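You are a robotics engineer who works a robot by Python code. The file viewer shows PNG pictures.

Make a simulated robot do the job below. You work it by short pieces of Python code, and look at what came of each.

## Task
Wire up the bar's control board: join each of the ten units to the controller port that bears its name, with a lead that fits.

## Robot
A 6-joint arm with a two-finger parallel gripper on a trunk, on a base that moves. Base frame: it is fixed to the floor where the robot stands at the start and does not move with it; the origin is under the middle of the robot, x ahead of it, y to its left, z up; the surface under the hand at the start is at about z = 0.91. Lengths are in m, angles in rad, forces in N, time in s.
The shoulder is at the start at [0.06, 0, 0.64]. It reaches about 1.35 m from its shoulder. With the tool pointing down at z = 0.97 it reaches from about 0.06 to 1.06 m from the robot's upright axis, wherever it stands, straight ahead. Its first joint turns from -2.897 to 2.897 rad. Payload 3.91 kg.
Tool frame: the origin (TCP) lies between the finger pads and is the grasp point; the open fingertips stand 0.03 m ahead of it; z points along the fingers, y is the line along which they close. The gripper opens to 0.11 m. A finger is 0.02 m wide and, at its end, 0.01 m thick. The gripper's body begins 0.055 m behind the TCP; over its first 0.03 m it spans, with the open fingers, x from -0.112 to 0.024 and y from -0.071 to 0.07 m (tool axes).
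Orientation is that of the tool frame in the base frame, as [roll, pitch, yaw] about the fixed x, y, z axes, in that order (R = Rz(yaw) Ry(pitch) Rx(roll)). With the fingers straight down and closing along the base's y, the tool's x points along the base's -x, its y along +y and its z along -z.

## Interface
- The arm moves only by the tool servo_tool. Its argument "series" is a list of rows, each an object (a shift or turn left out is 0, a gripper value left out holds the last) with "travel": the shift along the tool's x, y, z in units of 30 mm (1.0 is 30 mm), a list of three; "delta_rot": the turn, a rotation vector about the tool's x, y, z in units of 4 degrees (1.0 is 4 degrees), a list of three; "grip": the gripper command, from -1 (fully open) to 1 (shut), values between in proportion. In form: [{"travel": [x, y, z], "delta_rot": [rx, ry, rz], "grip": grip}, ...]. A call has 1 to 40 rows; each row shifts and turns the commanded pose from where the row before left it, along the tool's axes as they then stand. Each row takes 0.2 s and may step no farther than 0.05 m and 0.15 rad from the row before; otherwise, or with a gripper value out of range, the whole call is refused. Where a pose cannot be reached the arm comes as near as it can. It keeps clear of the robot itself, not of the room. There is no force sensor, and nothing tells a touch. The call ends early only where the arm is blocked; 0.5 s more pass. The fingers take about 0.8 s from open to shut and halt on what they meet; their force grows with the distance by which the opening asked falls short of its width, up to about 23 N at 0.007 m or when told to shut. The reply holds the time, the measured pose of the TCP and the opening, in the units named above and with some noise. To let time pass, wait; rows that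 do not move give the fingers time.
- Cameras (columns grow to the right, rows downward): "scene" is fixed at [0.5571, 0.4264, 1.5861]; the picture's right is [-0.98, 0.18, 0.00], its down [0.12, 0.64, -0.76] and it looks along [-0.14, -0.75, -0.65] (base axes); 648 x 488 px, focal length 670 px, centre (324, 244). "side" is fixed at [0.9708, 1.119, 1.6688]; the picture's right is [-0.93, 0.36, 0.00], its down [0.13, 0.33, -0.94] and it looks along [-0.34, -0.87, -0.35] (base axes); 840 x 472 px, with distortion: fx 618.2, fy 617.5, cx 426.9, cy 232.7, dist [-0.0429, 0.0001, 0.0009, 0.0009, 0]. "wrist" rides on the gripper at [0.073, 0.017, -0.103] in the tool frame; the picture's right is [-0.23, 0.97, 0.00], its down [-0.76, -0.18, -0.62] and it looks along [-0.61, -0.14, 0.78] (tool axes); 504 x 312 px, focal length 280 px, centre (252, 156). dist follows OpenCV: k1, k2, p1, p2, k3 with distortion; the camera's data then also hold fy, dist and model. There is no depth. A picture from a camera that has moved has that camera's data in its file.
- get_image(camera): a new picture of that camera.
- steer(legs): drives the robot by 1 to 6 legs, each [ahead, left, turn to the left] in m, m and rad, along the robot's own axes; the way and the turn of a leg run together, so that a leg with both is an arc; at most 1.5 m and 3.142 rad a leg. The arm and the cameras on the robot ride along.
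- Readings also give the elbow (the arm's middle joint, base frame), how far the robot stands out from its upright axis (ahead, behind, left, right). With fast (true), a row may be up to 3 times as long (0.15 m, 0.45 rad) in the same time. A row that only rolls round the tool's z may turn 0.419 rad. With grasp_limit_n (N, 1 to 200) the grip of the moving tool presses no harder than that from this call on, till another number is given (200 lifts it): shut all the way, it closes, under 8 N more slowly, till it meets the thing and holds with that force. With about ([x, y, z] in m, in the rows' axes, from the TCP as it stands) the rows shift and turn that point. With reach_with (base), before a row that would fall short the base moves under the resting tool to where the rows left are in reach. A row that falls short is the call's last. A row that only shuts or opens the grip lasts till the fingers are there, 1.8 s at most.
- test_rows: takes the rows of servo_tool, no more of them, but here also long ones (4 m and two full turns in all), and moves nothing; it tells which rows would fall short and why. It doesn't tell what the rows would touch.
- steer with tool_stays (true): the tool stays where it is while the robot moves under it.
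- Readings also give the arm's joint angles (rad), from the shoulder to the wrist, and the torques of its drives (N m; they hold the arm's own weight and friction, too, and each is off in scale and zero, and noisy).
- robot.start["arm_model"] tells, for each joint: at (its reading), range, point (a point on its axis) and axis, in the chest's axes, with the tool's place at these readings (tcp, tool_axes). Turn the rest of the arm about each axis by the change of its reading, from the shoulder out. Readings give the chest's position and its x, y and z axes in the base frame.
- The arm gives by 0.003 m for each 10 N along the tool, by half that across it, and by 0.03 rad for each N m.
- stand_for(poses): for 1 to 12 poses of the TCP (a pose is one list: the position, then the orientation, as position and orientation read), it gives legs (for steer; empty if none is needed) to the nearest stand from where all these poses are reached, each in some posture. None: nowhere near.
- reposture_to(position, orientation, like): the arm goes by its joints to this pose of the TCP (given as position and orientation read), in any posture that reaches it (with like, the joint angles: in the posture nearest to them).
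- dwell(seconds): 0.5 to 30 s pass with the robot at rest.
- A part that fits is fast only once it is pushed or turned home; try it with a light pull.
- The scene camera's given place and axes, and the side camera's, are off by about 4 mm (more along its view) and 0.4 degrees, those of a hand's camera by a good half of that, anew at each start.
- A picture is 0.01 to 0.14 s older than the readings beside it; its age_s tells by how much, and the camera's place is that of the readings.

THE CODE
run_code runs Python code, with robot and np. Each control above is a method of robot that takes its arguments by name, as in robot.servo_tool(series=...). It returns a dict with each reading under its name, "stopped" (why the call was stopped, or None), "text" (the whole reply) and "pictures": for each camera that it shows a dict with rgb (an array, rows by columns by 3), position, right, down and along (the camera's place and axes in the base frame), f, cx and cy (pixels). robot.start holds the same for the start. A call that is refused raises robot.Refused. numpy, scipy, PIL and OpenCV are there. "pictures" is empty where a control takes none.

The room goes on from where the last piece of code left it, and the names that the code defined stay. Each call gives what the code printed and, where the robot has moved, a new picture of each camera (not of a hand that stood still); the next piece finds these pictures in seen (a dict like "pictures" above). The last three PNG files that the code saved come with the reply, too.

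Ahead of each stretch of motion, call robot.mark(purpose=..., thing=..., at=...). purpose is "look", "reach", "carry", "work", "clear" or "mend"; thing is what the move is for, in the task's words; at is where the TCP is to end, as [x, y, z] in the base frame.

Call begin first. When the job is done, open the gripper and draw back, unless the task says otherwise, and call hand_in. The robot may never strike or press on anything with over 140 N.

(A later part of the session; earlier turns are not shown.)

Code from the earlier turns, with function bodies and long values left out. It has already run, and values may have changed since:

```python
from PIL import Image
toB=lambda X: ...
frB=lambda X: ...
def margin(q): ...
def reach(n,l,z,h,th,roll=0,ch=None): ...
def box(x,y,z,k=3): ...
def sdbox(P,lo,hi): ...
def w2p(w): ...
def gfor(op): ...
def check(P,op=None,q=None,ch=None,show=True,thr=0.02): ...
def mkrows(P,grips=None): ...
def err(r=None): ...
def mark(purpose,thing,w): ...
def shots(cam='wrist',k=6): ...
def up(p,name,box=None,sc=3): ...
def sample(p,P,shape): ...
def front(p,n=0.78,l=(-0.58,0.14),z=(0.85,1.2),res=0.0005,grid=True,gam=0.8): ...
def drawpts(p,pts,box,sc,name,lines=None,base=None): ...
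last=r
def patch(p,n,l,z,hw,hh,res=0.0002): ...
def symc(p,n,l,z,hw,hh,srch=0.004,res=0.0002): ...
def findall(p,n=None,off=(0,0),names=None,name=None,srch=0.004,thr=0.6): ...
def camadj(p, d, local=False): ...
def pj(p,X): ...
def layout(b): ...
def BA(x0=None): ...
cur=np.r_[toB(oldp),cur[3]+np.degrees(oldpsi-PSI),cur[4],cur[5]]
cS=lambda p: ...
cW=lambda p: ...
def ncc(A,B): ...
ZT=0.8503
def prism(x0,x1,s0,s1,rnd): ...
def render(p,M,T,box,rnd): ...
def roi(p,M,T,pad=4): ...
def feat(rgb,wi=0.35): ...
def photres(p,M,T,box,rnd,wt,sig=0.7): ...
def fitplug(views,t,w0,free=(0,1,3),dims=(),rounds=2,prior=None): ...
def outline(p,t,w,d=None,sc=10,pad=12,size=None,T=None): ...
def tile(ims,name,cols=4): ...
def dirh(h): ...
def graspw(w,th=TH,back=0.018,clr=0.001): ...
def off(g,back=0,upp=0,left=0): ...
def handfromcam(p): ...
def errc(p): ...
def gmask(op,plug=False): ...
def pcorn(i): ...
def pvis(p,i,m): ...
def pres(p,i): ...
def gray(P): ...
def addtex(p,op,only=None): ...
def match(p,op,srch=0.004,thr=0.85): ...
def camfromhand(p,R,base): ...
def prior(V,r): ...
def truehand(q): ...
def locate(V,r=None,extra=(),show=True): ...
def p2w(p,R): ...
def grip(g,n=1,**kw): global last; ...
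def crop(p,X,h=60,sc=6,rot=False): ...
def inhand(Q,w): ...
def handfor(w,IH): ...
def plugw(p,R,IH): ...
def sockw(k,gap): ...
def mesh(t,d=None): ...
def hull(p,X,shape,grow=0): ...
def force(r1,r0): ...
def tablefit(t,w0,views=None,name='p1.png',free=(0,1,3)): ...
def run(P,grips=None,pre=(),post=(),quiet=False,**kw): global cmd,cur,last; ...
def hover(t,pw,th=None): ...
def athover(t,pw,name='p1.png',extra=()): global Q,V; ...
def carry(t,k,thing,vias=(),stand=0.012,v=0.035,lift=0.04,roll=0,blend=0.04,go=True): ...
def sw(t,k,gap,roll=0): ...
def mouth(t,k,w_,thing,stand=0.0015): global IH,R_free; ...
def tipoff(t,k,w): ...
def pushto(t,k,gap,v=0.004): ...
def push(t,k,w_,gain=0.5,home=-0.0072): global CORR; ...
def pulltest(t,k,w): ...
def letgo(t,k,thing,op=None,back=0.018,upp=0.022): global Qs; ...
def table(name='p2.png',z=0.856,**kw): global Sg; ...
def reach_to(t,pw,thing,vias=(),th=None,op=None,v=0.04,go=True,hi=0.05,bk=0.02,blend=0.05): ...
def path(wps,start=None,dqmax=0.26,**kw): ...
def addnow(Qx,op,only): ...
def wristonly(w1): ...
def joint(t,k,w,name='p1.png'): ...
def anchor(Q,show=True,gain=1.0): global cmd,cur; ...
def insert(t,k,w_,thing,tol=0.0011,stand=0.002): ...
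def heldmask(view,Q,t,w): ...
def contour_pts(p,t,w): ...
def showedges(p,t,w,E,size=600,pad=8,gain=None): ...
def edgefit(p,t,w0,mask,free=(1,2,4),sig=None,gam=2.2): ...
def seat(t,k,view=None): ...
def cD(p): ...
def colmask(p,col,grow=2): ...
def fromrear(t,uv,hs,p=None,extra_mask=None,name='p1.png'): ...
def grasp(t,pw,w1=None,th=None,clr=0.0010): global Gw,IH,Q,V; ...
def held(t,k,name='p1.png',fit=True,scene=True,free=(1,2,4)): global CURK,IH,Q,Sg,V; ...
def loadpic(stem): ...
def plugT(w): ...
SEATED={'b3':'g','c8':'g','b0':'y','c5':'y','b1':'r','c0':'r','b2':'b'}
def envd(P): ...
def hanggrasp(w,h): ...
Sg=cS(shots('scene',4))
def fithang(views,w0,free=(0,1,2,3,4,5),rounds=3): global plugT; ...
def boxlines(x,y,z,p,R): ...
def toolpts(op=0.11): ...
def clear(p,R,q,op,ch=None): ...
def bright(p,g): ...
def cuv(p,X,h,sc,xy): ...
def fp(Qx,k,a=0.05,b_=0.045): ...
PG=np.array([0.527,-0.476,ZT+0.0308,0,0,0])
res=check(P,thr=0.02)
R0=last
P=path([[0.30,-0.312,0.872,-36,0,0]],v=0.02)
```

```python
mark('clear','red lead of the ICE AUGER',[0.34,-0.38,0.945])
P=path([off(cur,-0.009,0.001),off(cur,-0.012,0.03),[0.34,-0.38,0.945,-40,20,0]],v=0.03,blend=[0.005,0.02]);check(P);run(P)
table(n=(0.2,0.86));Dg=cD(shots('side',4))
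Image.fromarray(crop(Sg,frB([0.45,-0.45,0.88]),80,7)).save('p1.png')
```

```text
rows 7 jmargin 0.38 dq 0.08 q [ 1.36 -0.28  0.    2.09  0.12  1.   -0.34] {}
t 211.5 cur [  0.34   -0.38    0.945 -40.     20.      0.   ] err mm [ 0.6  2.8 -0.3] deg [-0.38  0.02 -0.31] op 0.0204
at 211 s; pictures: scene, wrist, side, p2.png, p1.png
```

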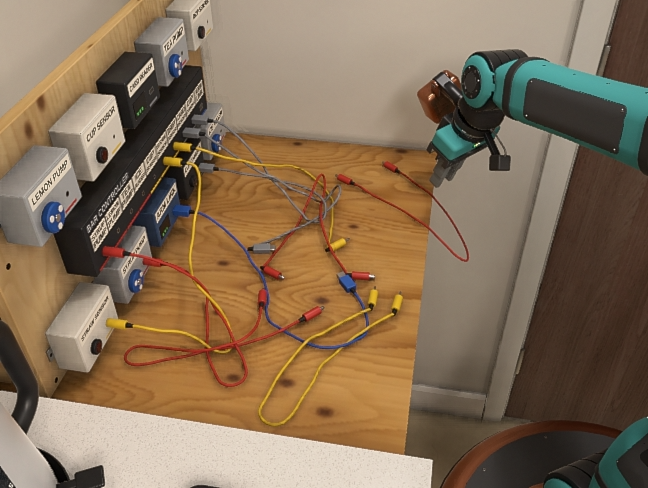

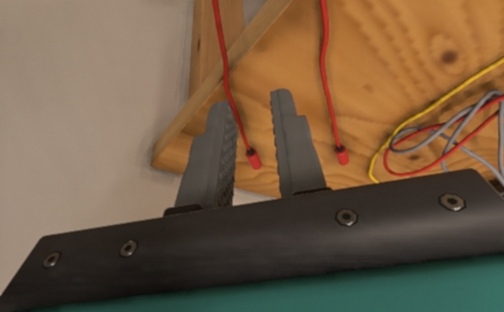

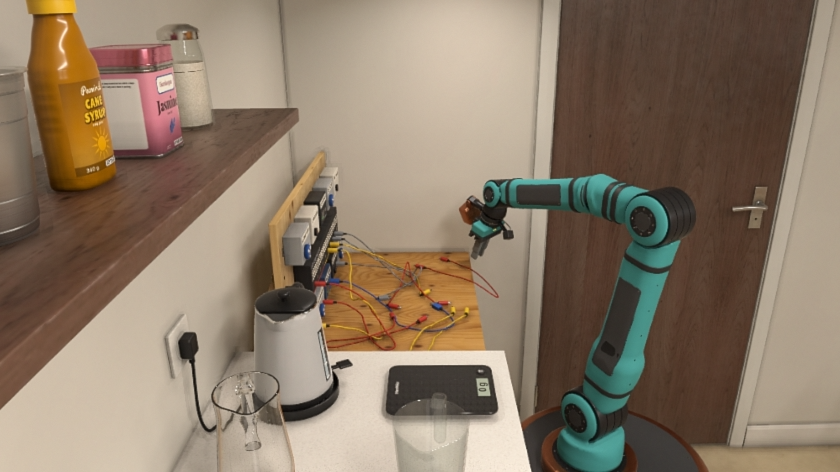

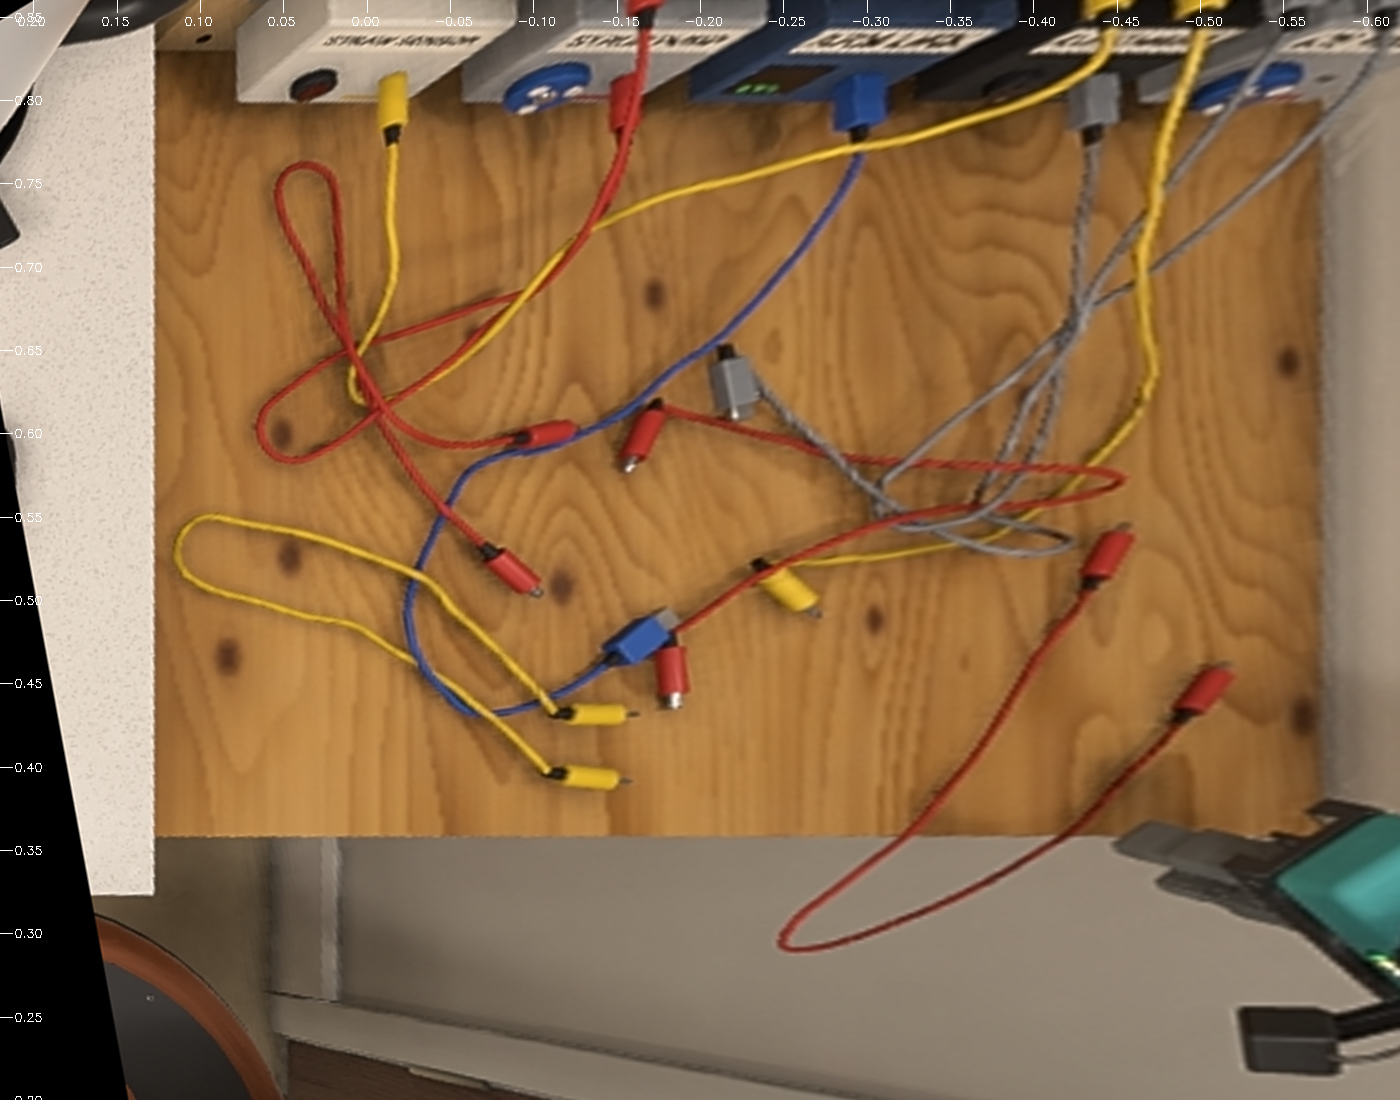

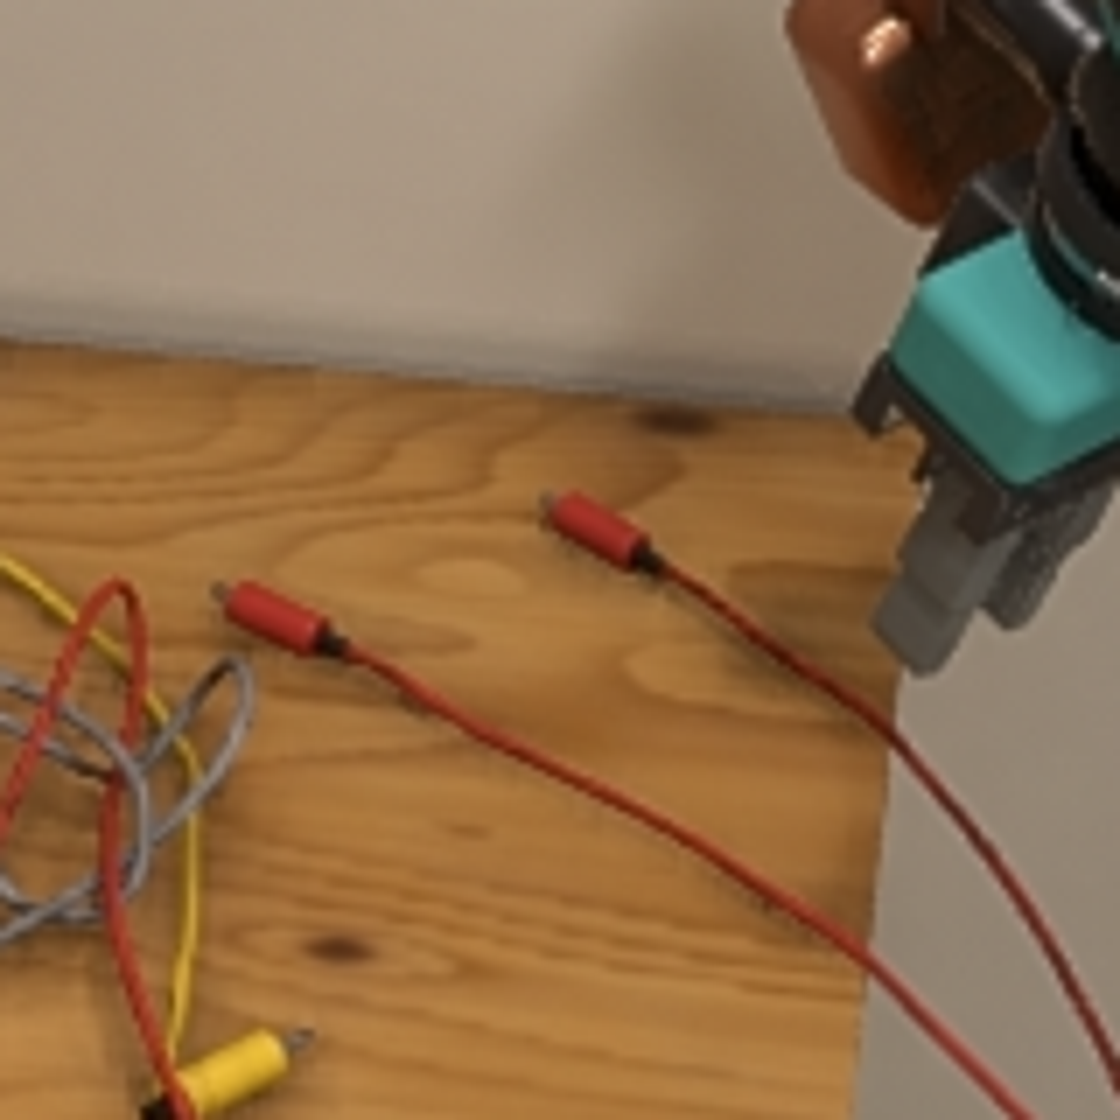

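```python
pw=tablefit('r',[0.455,-0.511,-43],[Sg,Dg],name='p2.png')
P=path([hover('r',pw)[0]],start=hover('r',pw)[1]);check(P,thr=0.03)
reach_to('r',pw,'red plug for the ICE AUGER unit',op=0.0204,hi=0.025,bk=0.025)
w1=athover('r',pw)
```

```text
plug r [  0.4556  -0.5079   0.8563 -38.8821   0.       0.    ] cost 1.23
rows 2 jmargin 0.35 dq 0.95 q [ 1.39 -0.12  0.    2.22  1.11  0.31 -1.31] {('fing', 'table'): (0.001, 1), ('cam', 'table'): (0.0177, 1)}
rows 9 jmargin 0.36 dq 0.20 q [ 1.4  -0.15  0.    2.21  1.02  0.33 -1.21] {}
t 213.8 cur [  0.4212  -0.4802   0.8952 -38.8821  53.5      0.    ] err mm [ 0.3  0.2 -0.3] deg [-0.27  0.13  0.12] op 0.0204
locate: 10 feats, med 0.06 px, shift from readings [-0.3 -0.2 -0.3] [-0.01 -0.06 -0.06]
wrist fit: along 4.1 left -0.8 mm, heading -38.6 (0.3) cost 1.59 | hand-cmd [ 0.  -0.1  0. ]
at 214 s; pictures: scene, wrist, side, p2.png, p1.png
```

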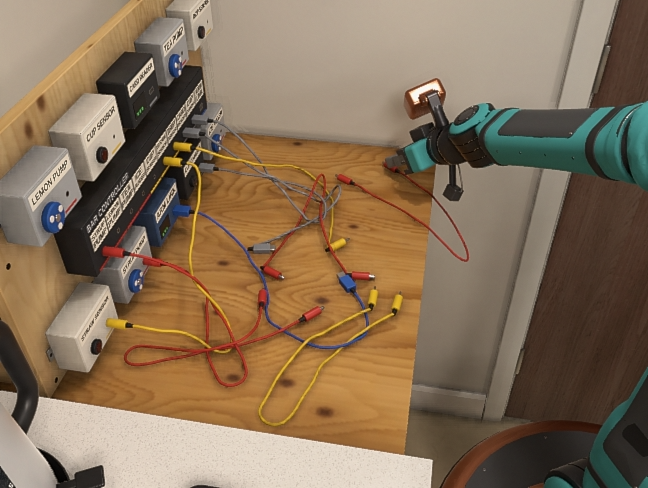

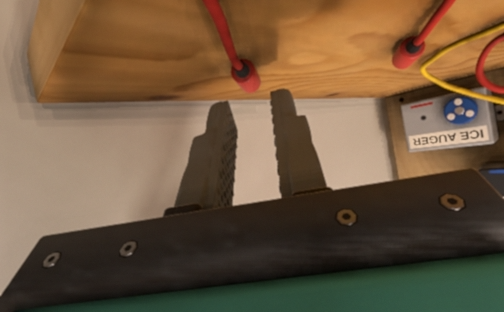

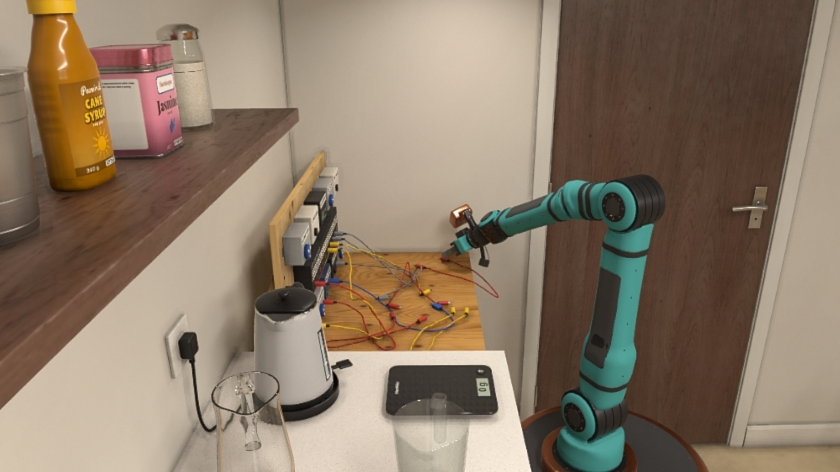

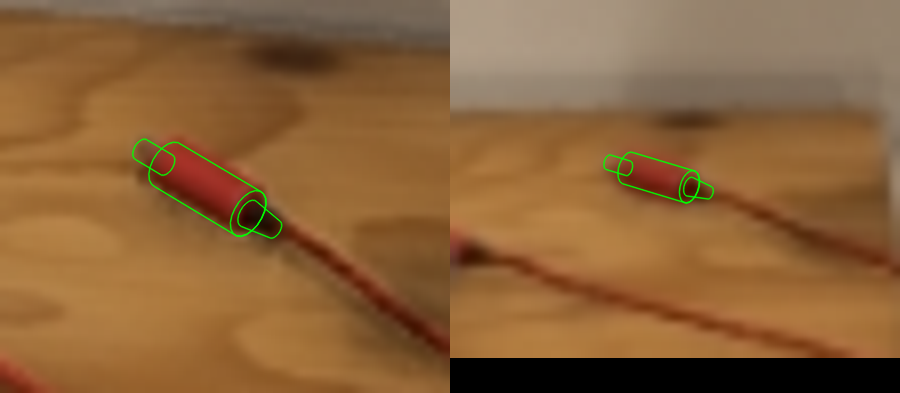

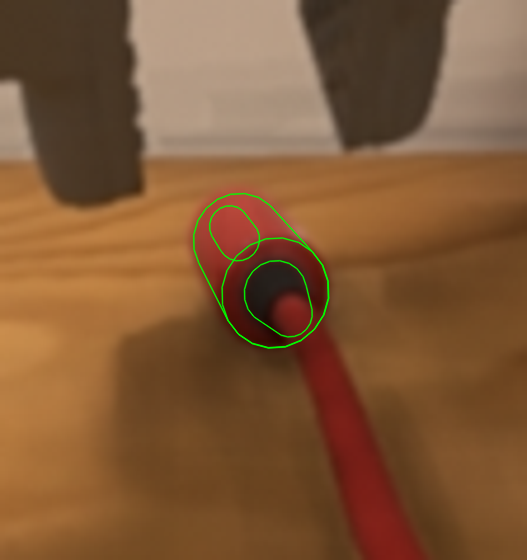

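```python
pw=off(pw,-0.0014)
grasp('r',pw,w1)
carry('r','b4','red plug for the ICE AUGER unit',vias=[[0.50,-0.497,0.935,-8,53.3,0],[0.60,-0.508,0.935,0,53.2,0]],lift=0.035,v=0.03,blend=0.03)
w_=held('r','b4')
table(n=(0.25,0.86))
```

```text
height corr -0.0 mm
rows 4 jmargin 0.35 dq 0.04 q [ 1.39 -0.12  0.    2.22  1.12  0.31 -1.31] {}
t 215.8 cur [  0.4281  -0.4866   0.8772 -38.667   53.5      0.    ] err mm [-1.2  1.1 -0.6] deg [ 0.29 -0.11 -0.33] op 0.0117
locate: 10 feats, med 0.05 px, shift from readings [0.6 0.3 0.4] [-0.05  0.07  0.03]
anchor: off by [-0.3  0.7  0.4] [-0.18  0.03  0.33]
in hand [-0.0057  0.0006  0.0415] opening 0.0117
rows 15 jmargin 0.36 dq 0.12 q [ 1.17  0.28  0.    1.66  1.02  0.74 -1.43] {('fing', 'table'): (0.0117, 0)}
t 219.4 cur [ 0.7301 -0.5092  0.9173 -0.0018 53.2347 -0.    ] err mm [ 1.6  0.5 -1.4] deg [ 0.02  0.18 -0.06] op 0.0117
locate: 3 feats, med 0.09 px, shift from readings [-0.2 -0.2 -0. ] [0.02 0.   0.05]
shading fit [ 0.   -0.14 -0.28  0.   -0.06  0.  ] cost 1.83
edge fit    [ 0.   -0.07 -0.96  0.   -1.11  0.  ] {'front': 2, 'rear': 8, 'rel': 15} 0.24
edge fit    [0.   0.07 0.15 0.   1.03 0.  ] {'front': 6, 'rear': 5, 'rel': 15} 0.46
gap of body 20.0 mm; tip off socket l,z [ 0.35 -1.9 ] yaw,pitch,roll [-0.01 -0.24  0.12] | hand-cmd [ 1.1  0.4 -1.4]
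at 220 s; pictures: scene, wrist, side, p1.png, p2.png
```

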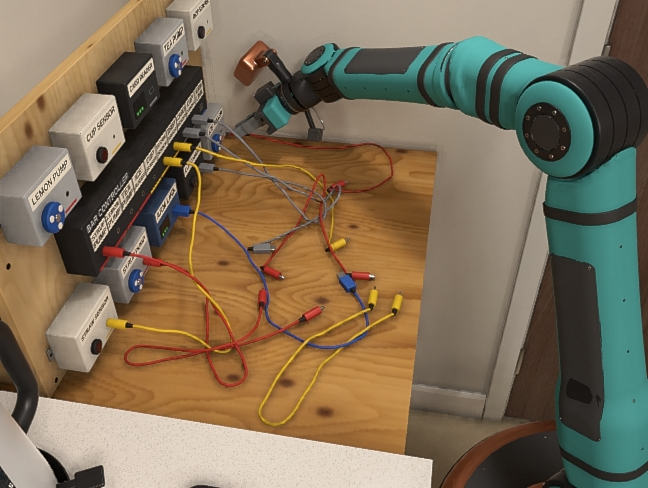

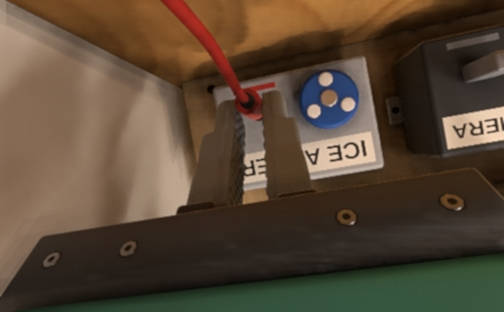

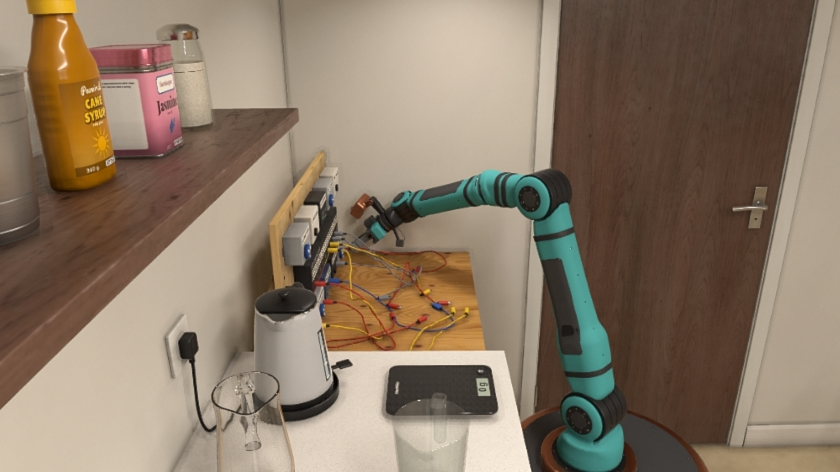

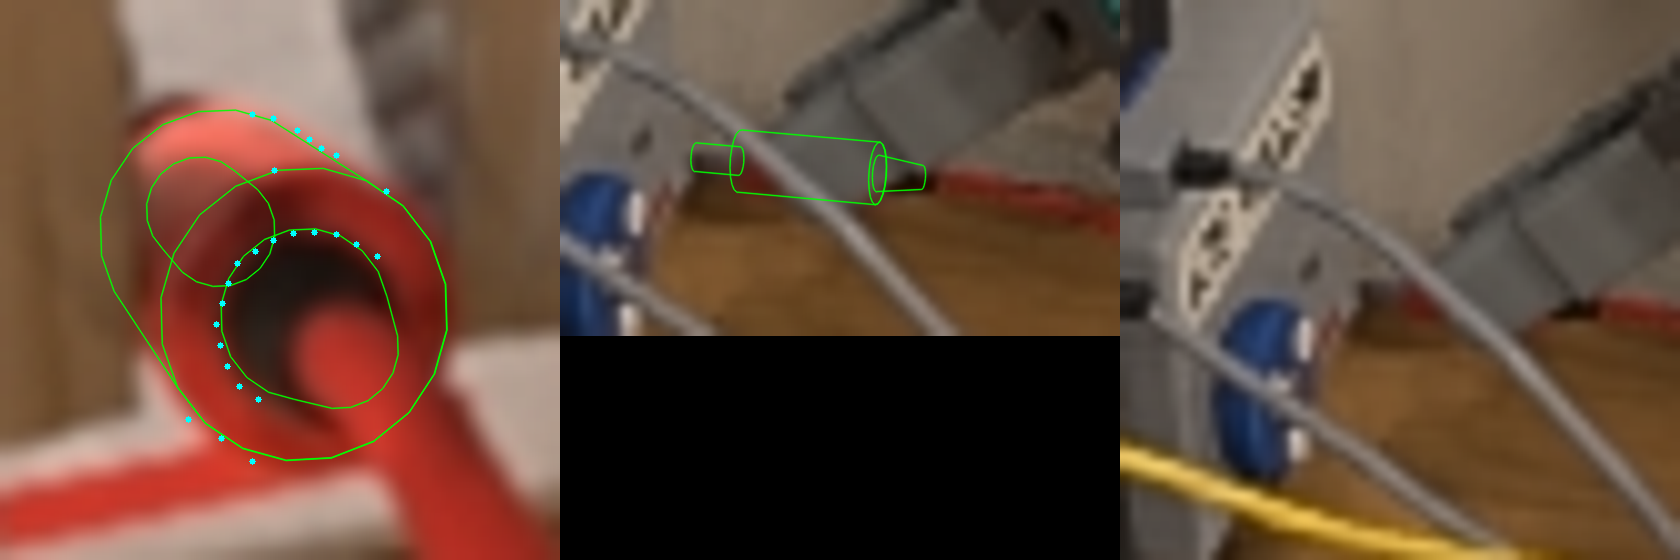

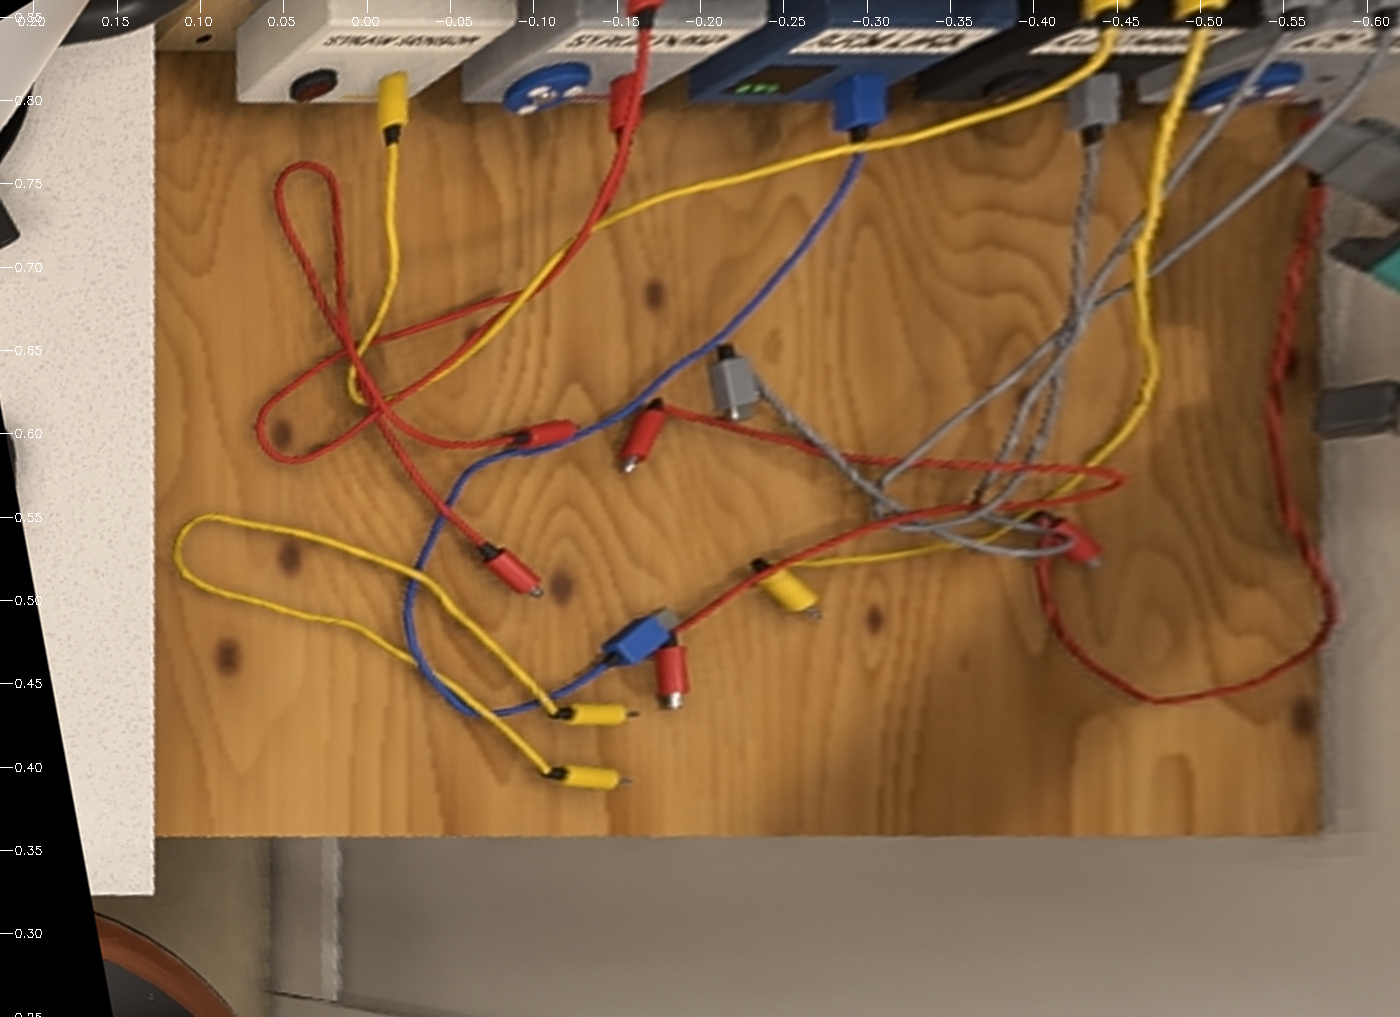

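```python
w_[2]+=0.0001;w_[4]+=0.2
w_=insert('r','b4',w_,'red plug into the ICE AUGER unit')
```

```text
rows 4 jmargin 0.90 dq 0.01 q [ 1.16  0.29  0.    1.65  1.01  0.74 -1.41] {}
t 221.5 cur [ 0.7402 -0.5091  0.9176 -0.002  53.0969 -0.    ] err mm [-1.7 -0.   0.4] deg [ 0.02  0.04 -0.06] op 0.0117
locate: 3 feats, med 0.10 px, shift from readings [ 0.2 -0.2 -0.6] [ 0.05 -0.02  0.11]
gap of body 12.0 mm; tip off socket l,z [ 0.47 -0.59] yaw,pitch,roll [-0.02 -0.07  0.14] | hand-cmd [-1.   0.4 -0.5]
  pushed to 0.0024999999999999996 force [3.7 1.4 1.5]
locate: 3 feats, med 0.09 px, shift from readings [ 0.6 -0.  -0.9] [ 0.04 -0.03  0.08]
gap of body 5.2 mm; tip off socket l,z [0.19 0.32] yaw,pitch,roll [-0.09 -0.26  0.04] | hand-cmd [-2.6  0.5  0.2]
  pushed to -0.0072 force [11.8  1.2  2.2]
locate: 4 feats, med 0.20 px, shift from readings [ 1.  -0.1  0.4] [-0.07 -0.07  0.11]
gap of body -1.4 mm; tip off socket l,z [-0.17  0.25] yaw,pitch,roll [-0.07 -0.24 -0.32] | hand-cmd [-5.7  0.2  0.1]
at 224 s; pictures: scene, wrist, side, p1.png
```

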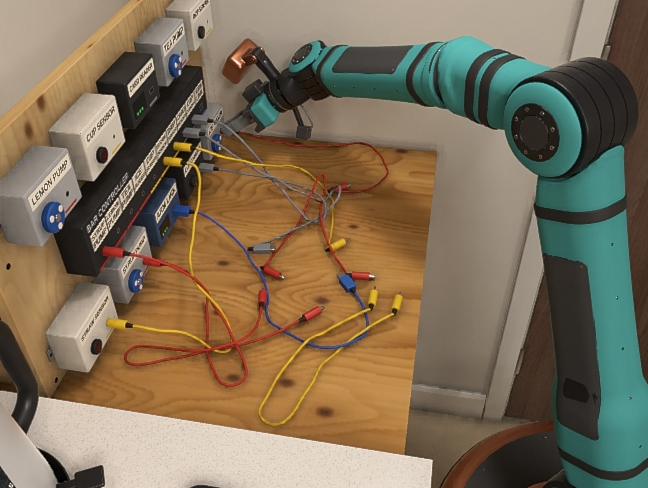

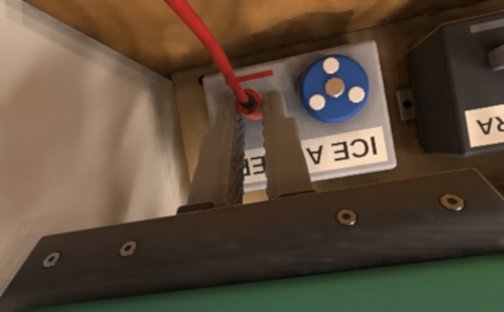

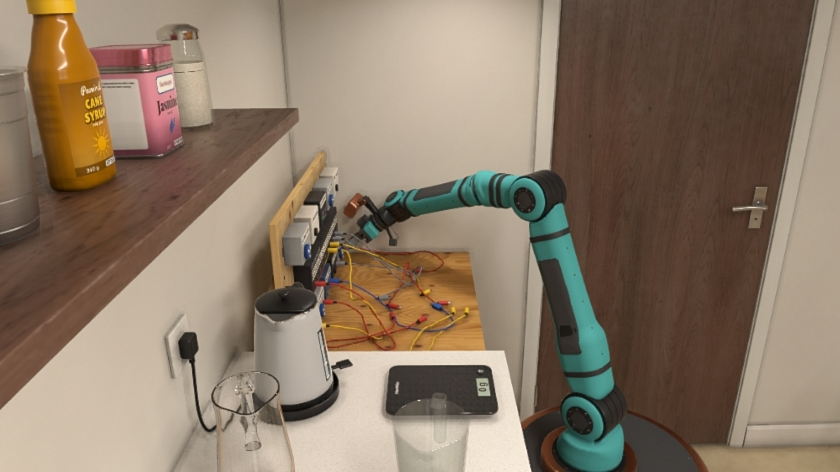

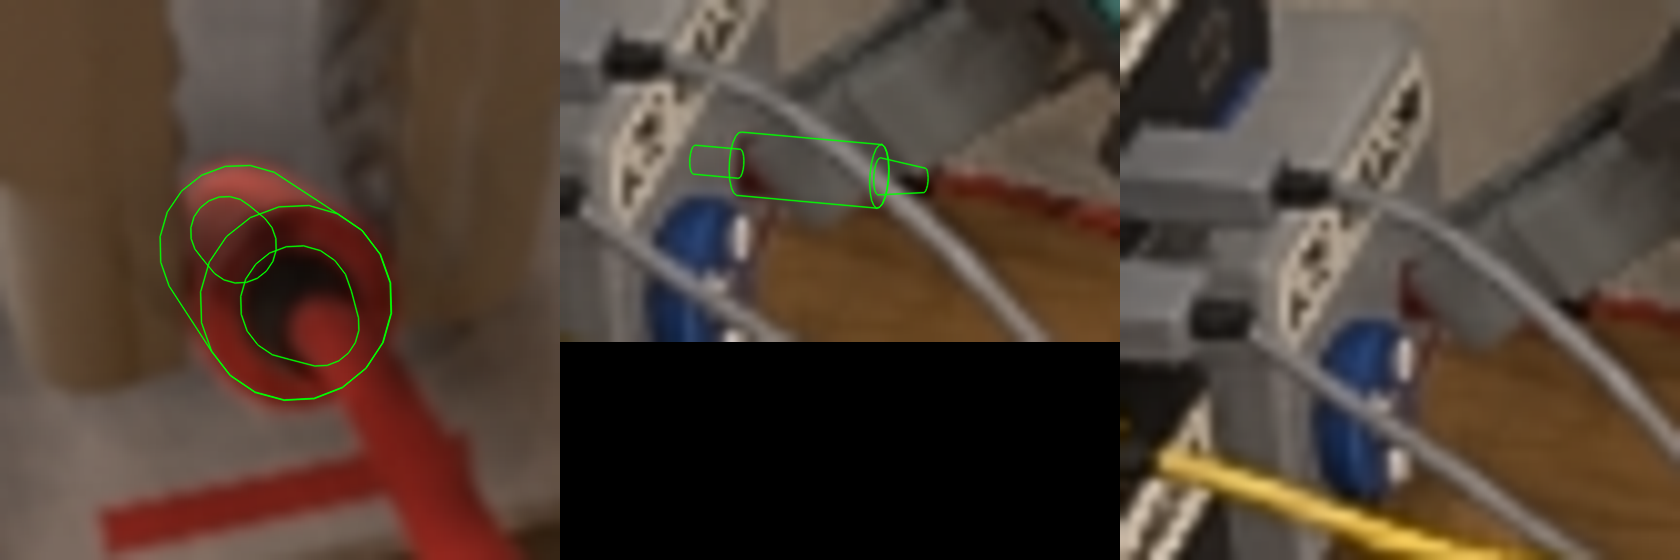

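```python
if pulltest('r','b4',w_):
    letgo('r','b4','red plug in the ICE AUGER unit',op=0.020,back=0.022,upp=0.024);SEATED['b4']='r';CURK=None
table()
Dg=cD(shots('side',4))
tile([crop(Sg,frB([0.55,-0.40,0.88]),70,6),crop(Dg,frB([0.55,-0.40,0.88]),60,7)],'p3.png',2)
```

```text
pull: force [-7.5  5.3 -0.7]
locate: 4 feats, med 0.23 px, shift from readings [ 1.  -0.3  0.1] [-0.08 -0.13  0.05]
gap of body -1.5 mm; tip off socket l,z [-0.13  0.31] yaw,pitch,roll [-0.34  0.41 -0.52] | hand-cmd [ 1.4  0.3 -0. ]
  came out by -0.08 mm
locate: 4 feats, med 0.13 px, shift from readings [-0.3 -0.3 -0.4] [0.01 0.05 0.01]
seated plug off [ 0.   -0.19  0.23 -0.58  0.38  0.  ] cost 1.59
at 227 s; pictures: scene, wrist, side, p1.png, p2.png, p3.png
```

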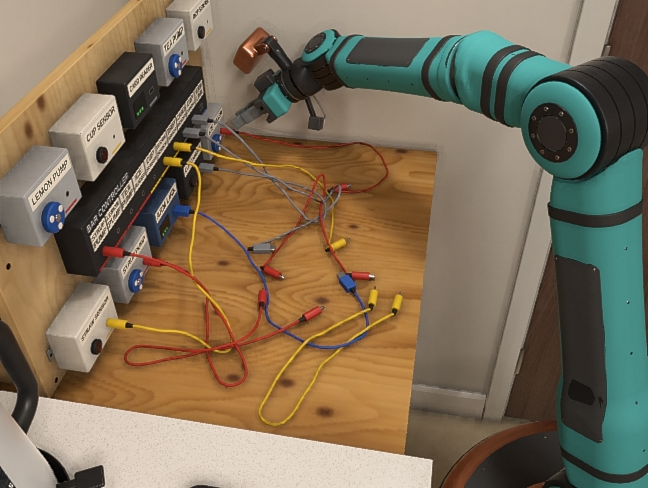

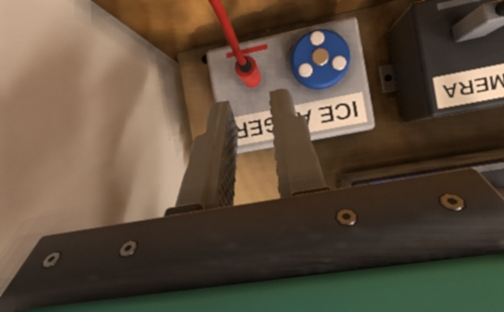

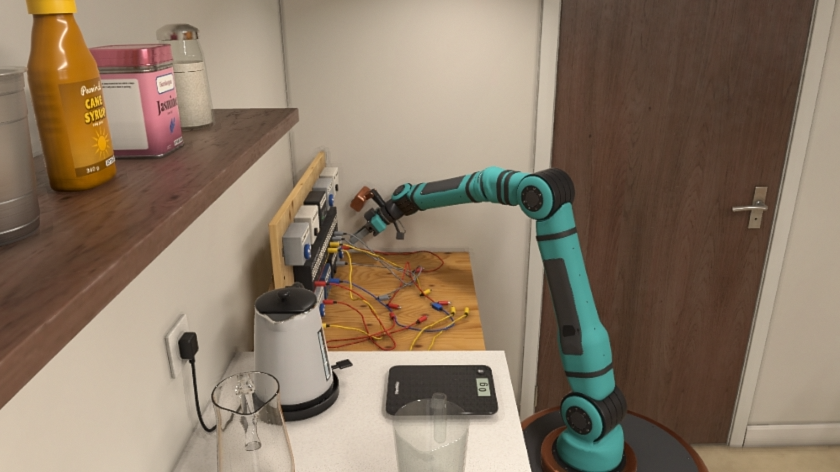

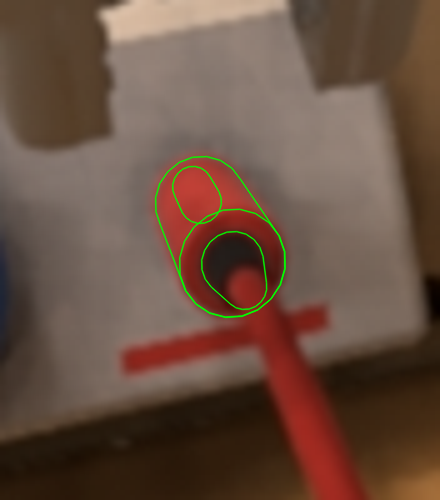

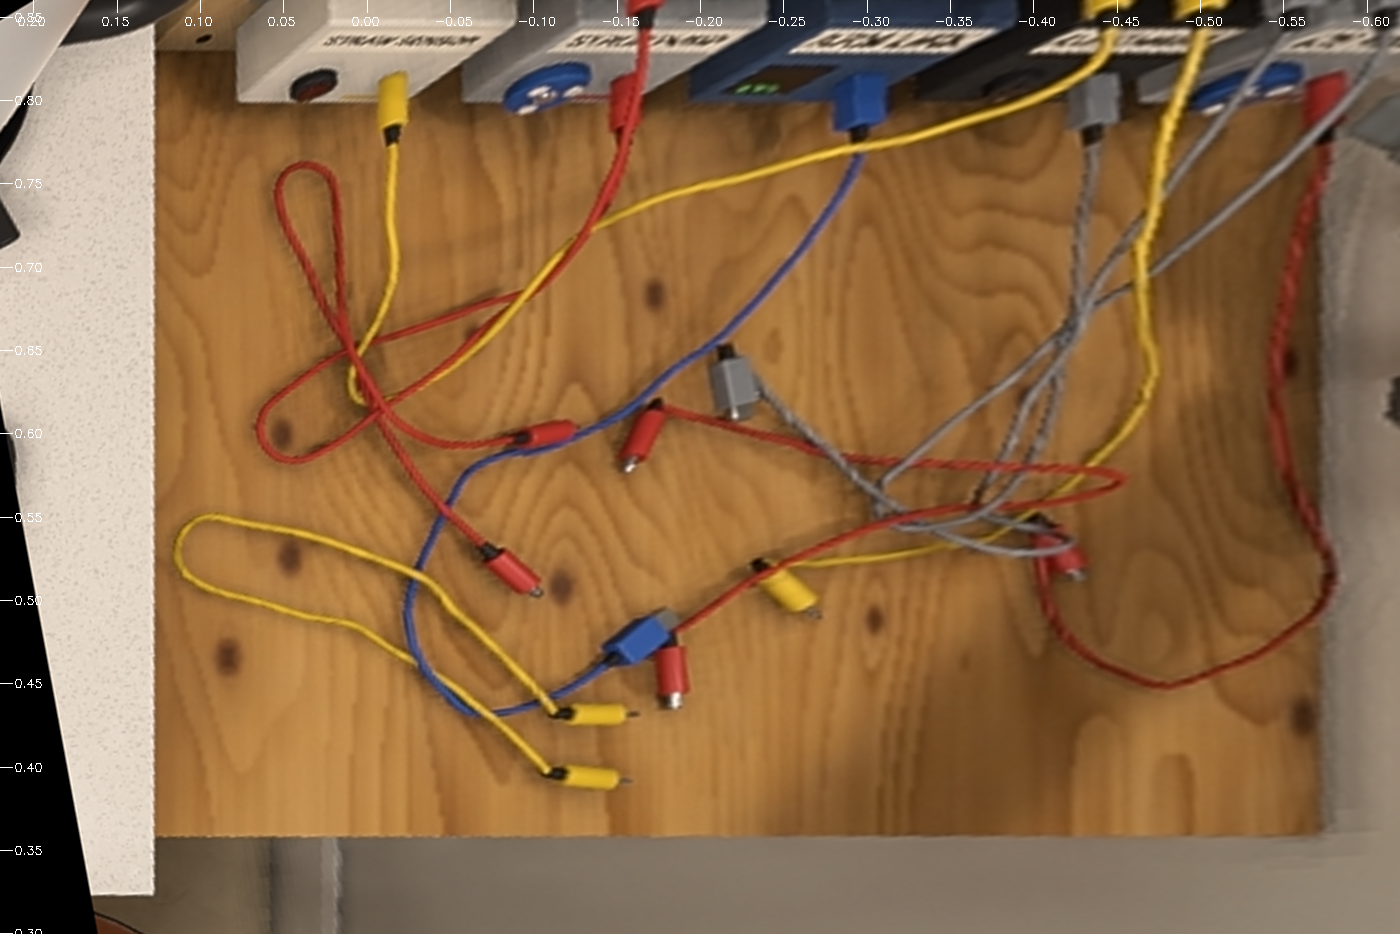

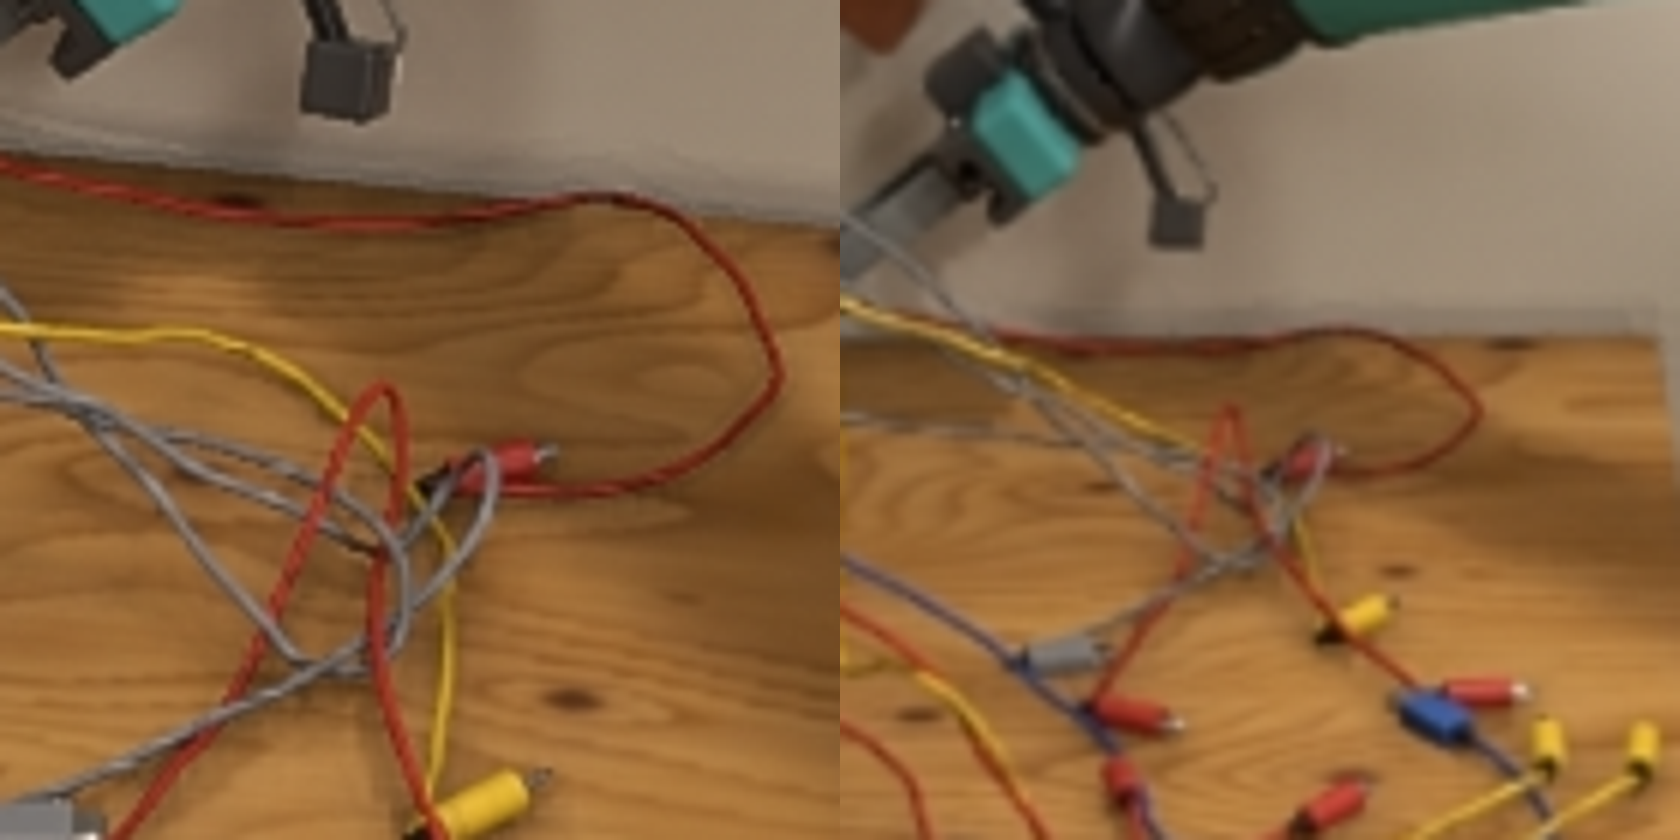

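```python
X0=[0.62,-0.03,0.87]
Image.fromarray(crop(Sg,frB(X0),100,6)).save('p1.png')
Image.fromarray(crop(Dg,frB(X0),60,10)).save('p3.png')
pw=tablefit('r',[0.507,-0.099,-130],[Sg,Dg],name='p2.png')
G,Hv=hover('r',pw);p,R=w2p(G);T=toolpts(0.02)
for k in T: 
    B_=toB(T[k]@R.T+p);print(k,B_.min(0).round(3),B_.max(0).round(3))
print(reach(*G[:5]))
```

```text
plug r [   0.5089   -0.0964    0.8563 -129.5734    0.        0.    ] cost 2.37
fing [ 0.497 -0.104  0.851] [ 0.584 -0.013  0.919]
body [ 0.507 -0.082  0.891] [0.639 0.044 0.983]
brown [ 0.483 -0.089  0.957] [0.581 0.021 1.052]
cam [0.617 0.007 0.866] [0.661 0.051 0.891]
(array([ 0.2996,  0.0628,  0.    ,  2.0253, -0.6386,  1.759 ,  2.445 ]), np.float64(1.8394141210187342e-09))
at 227 s; pictures: p1.png, p3.png, p2.png
```

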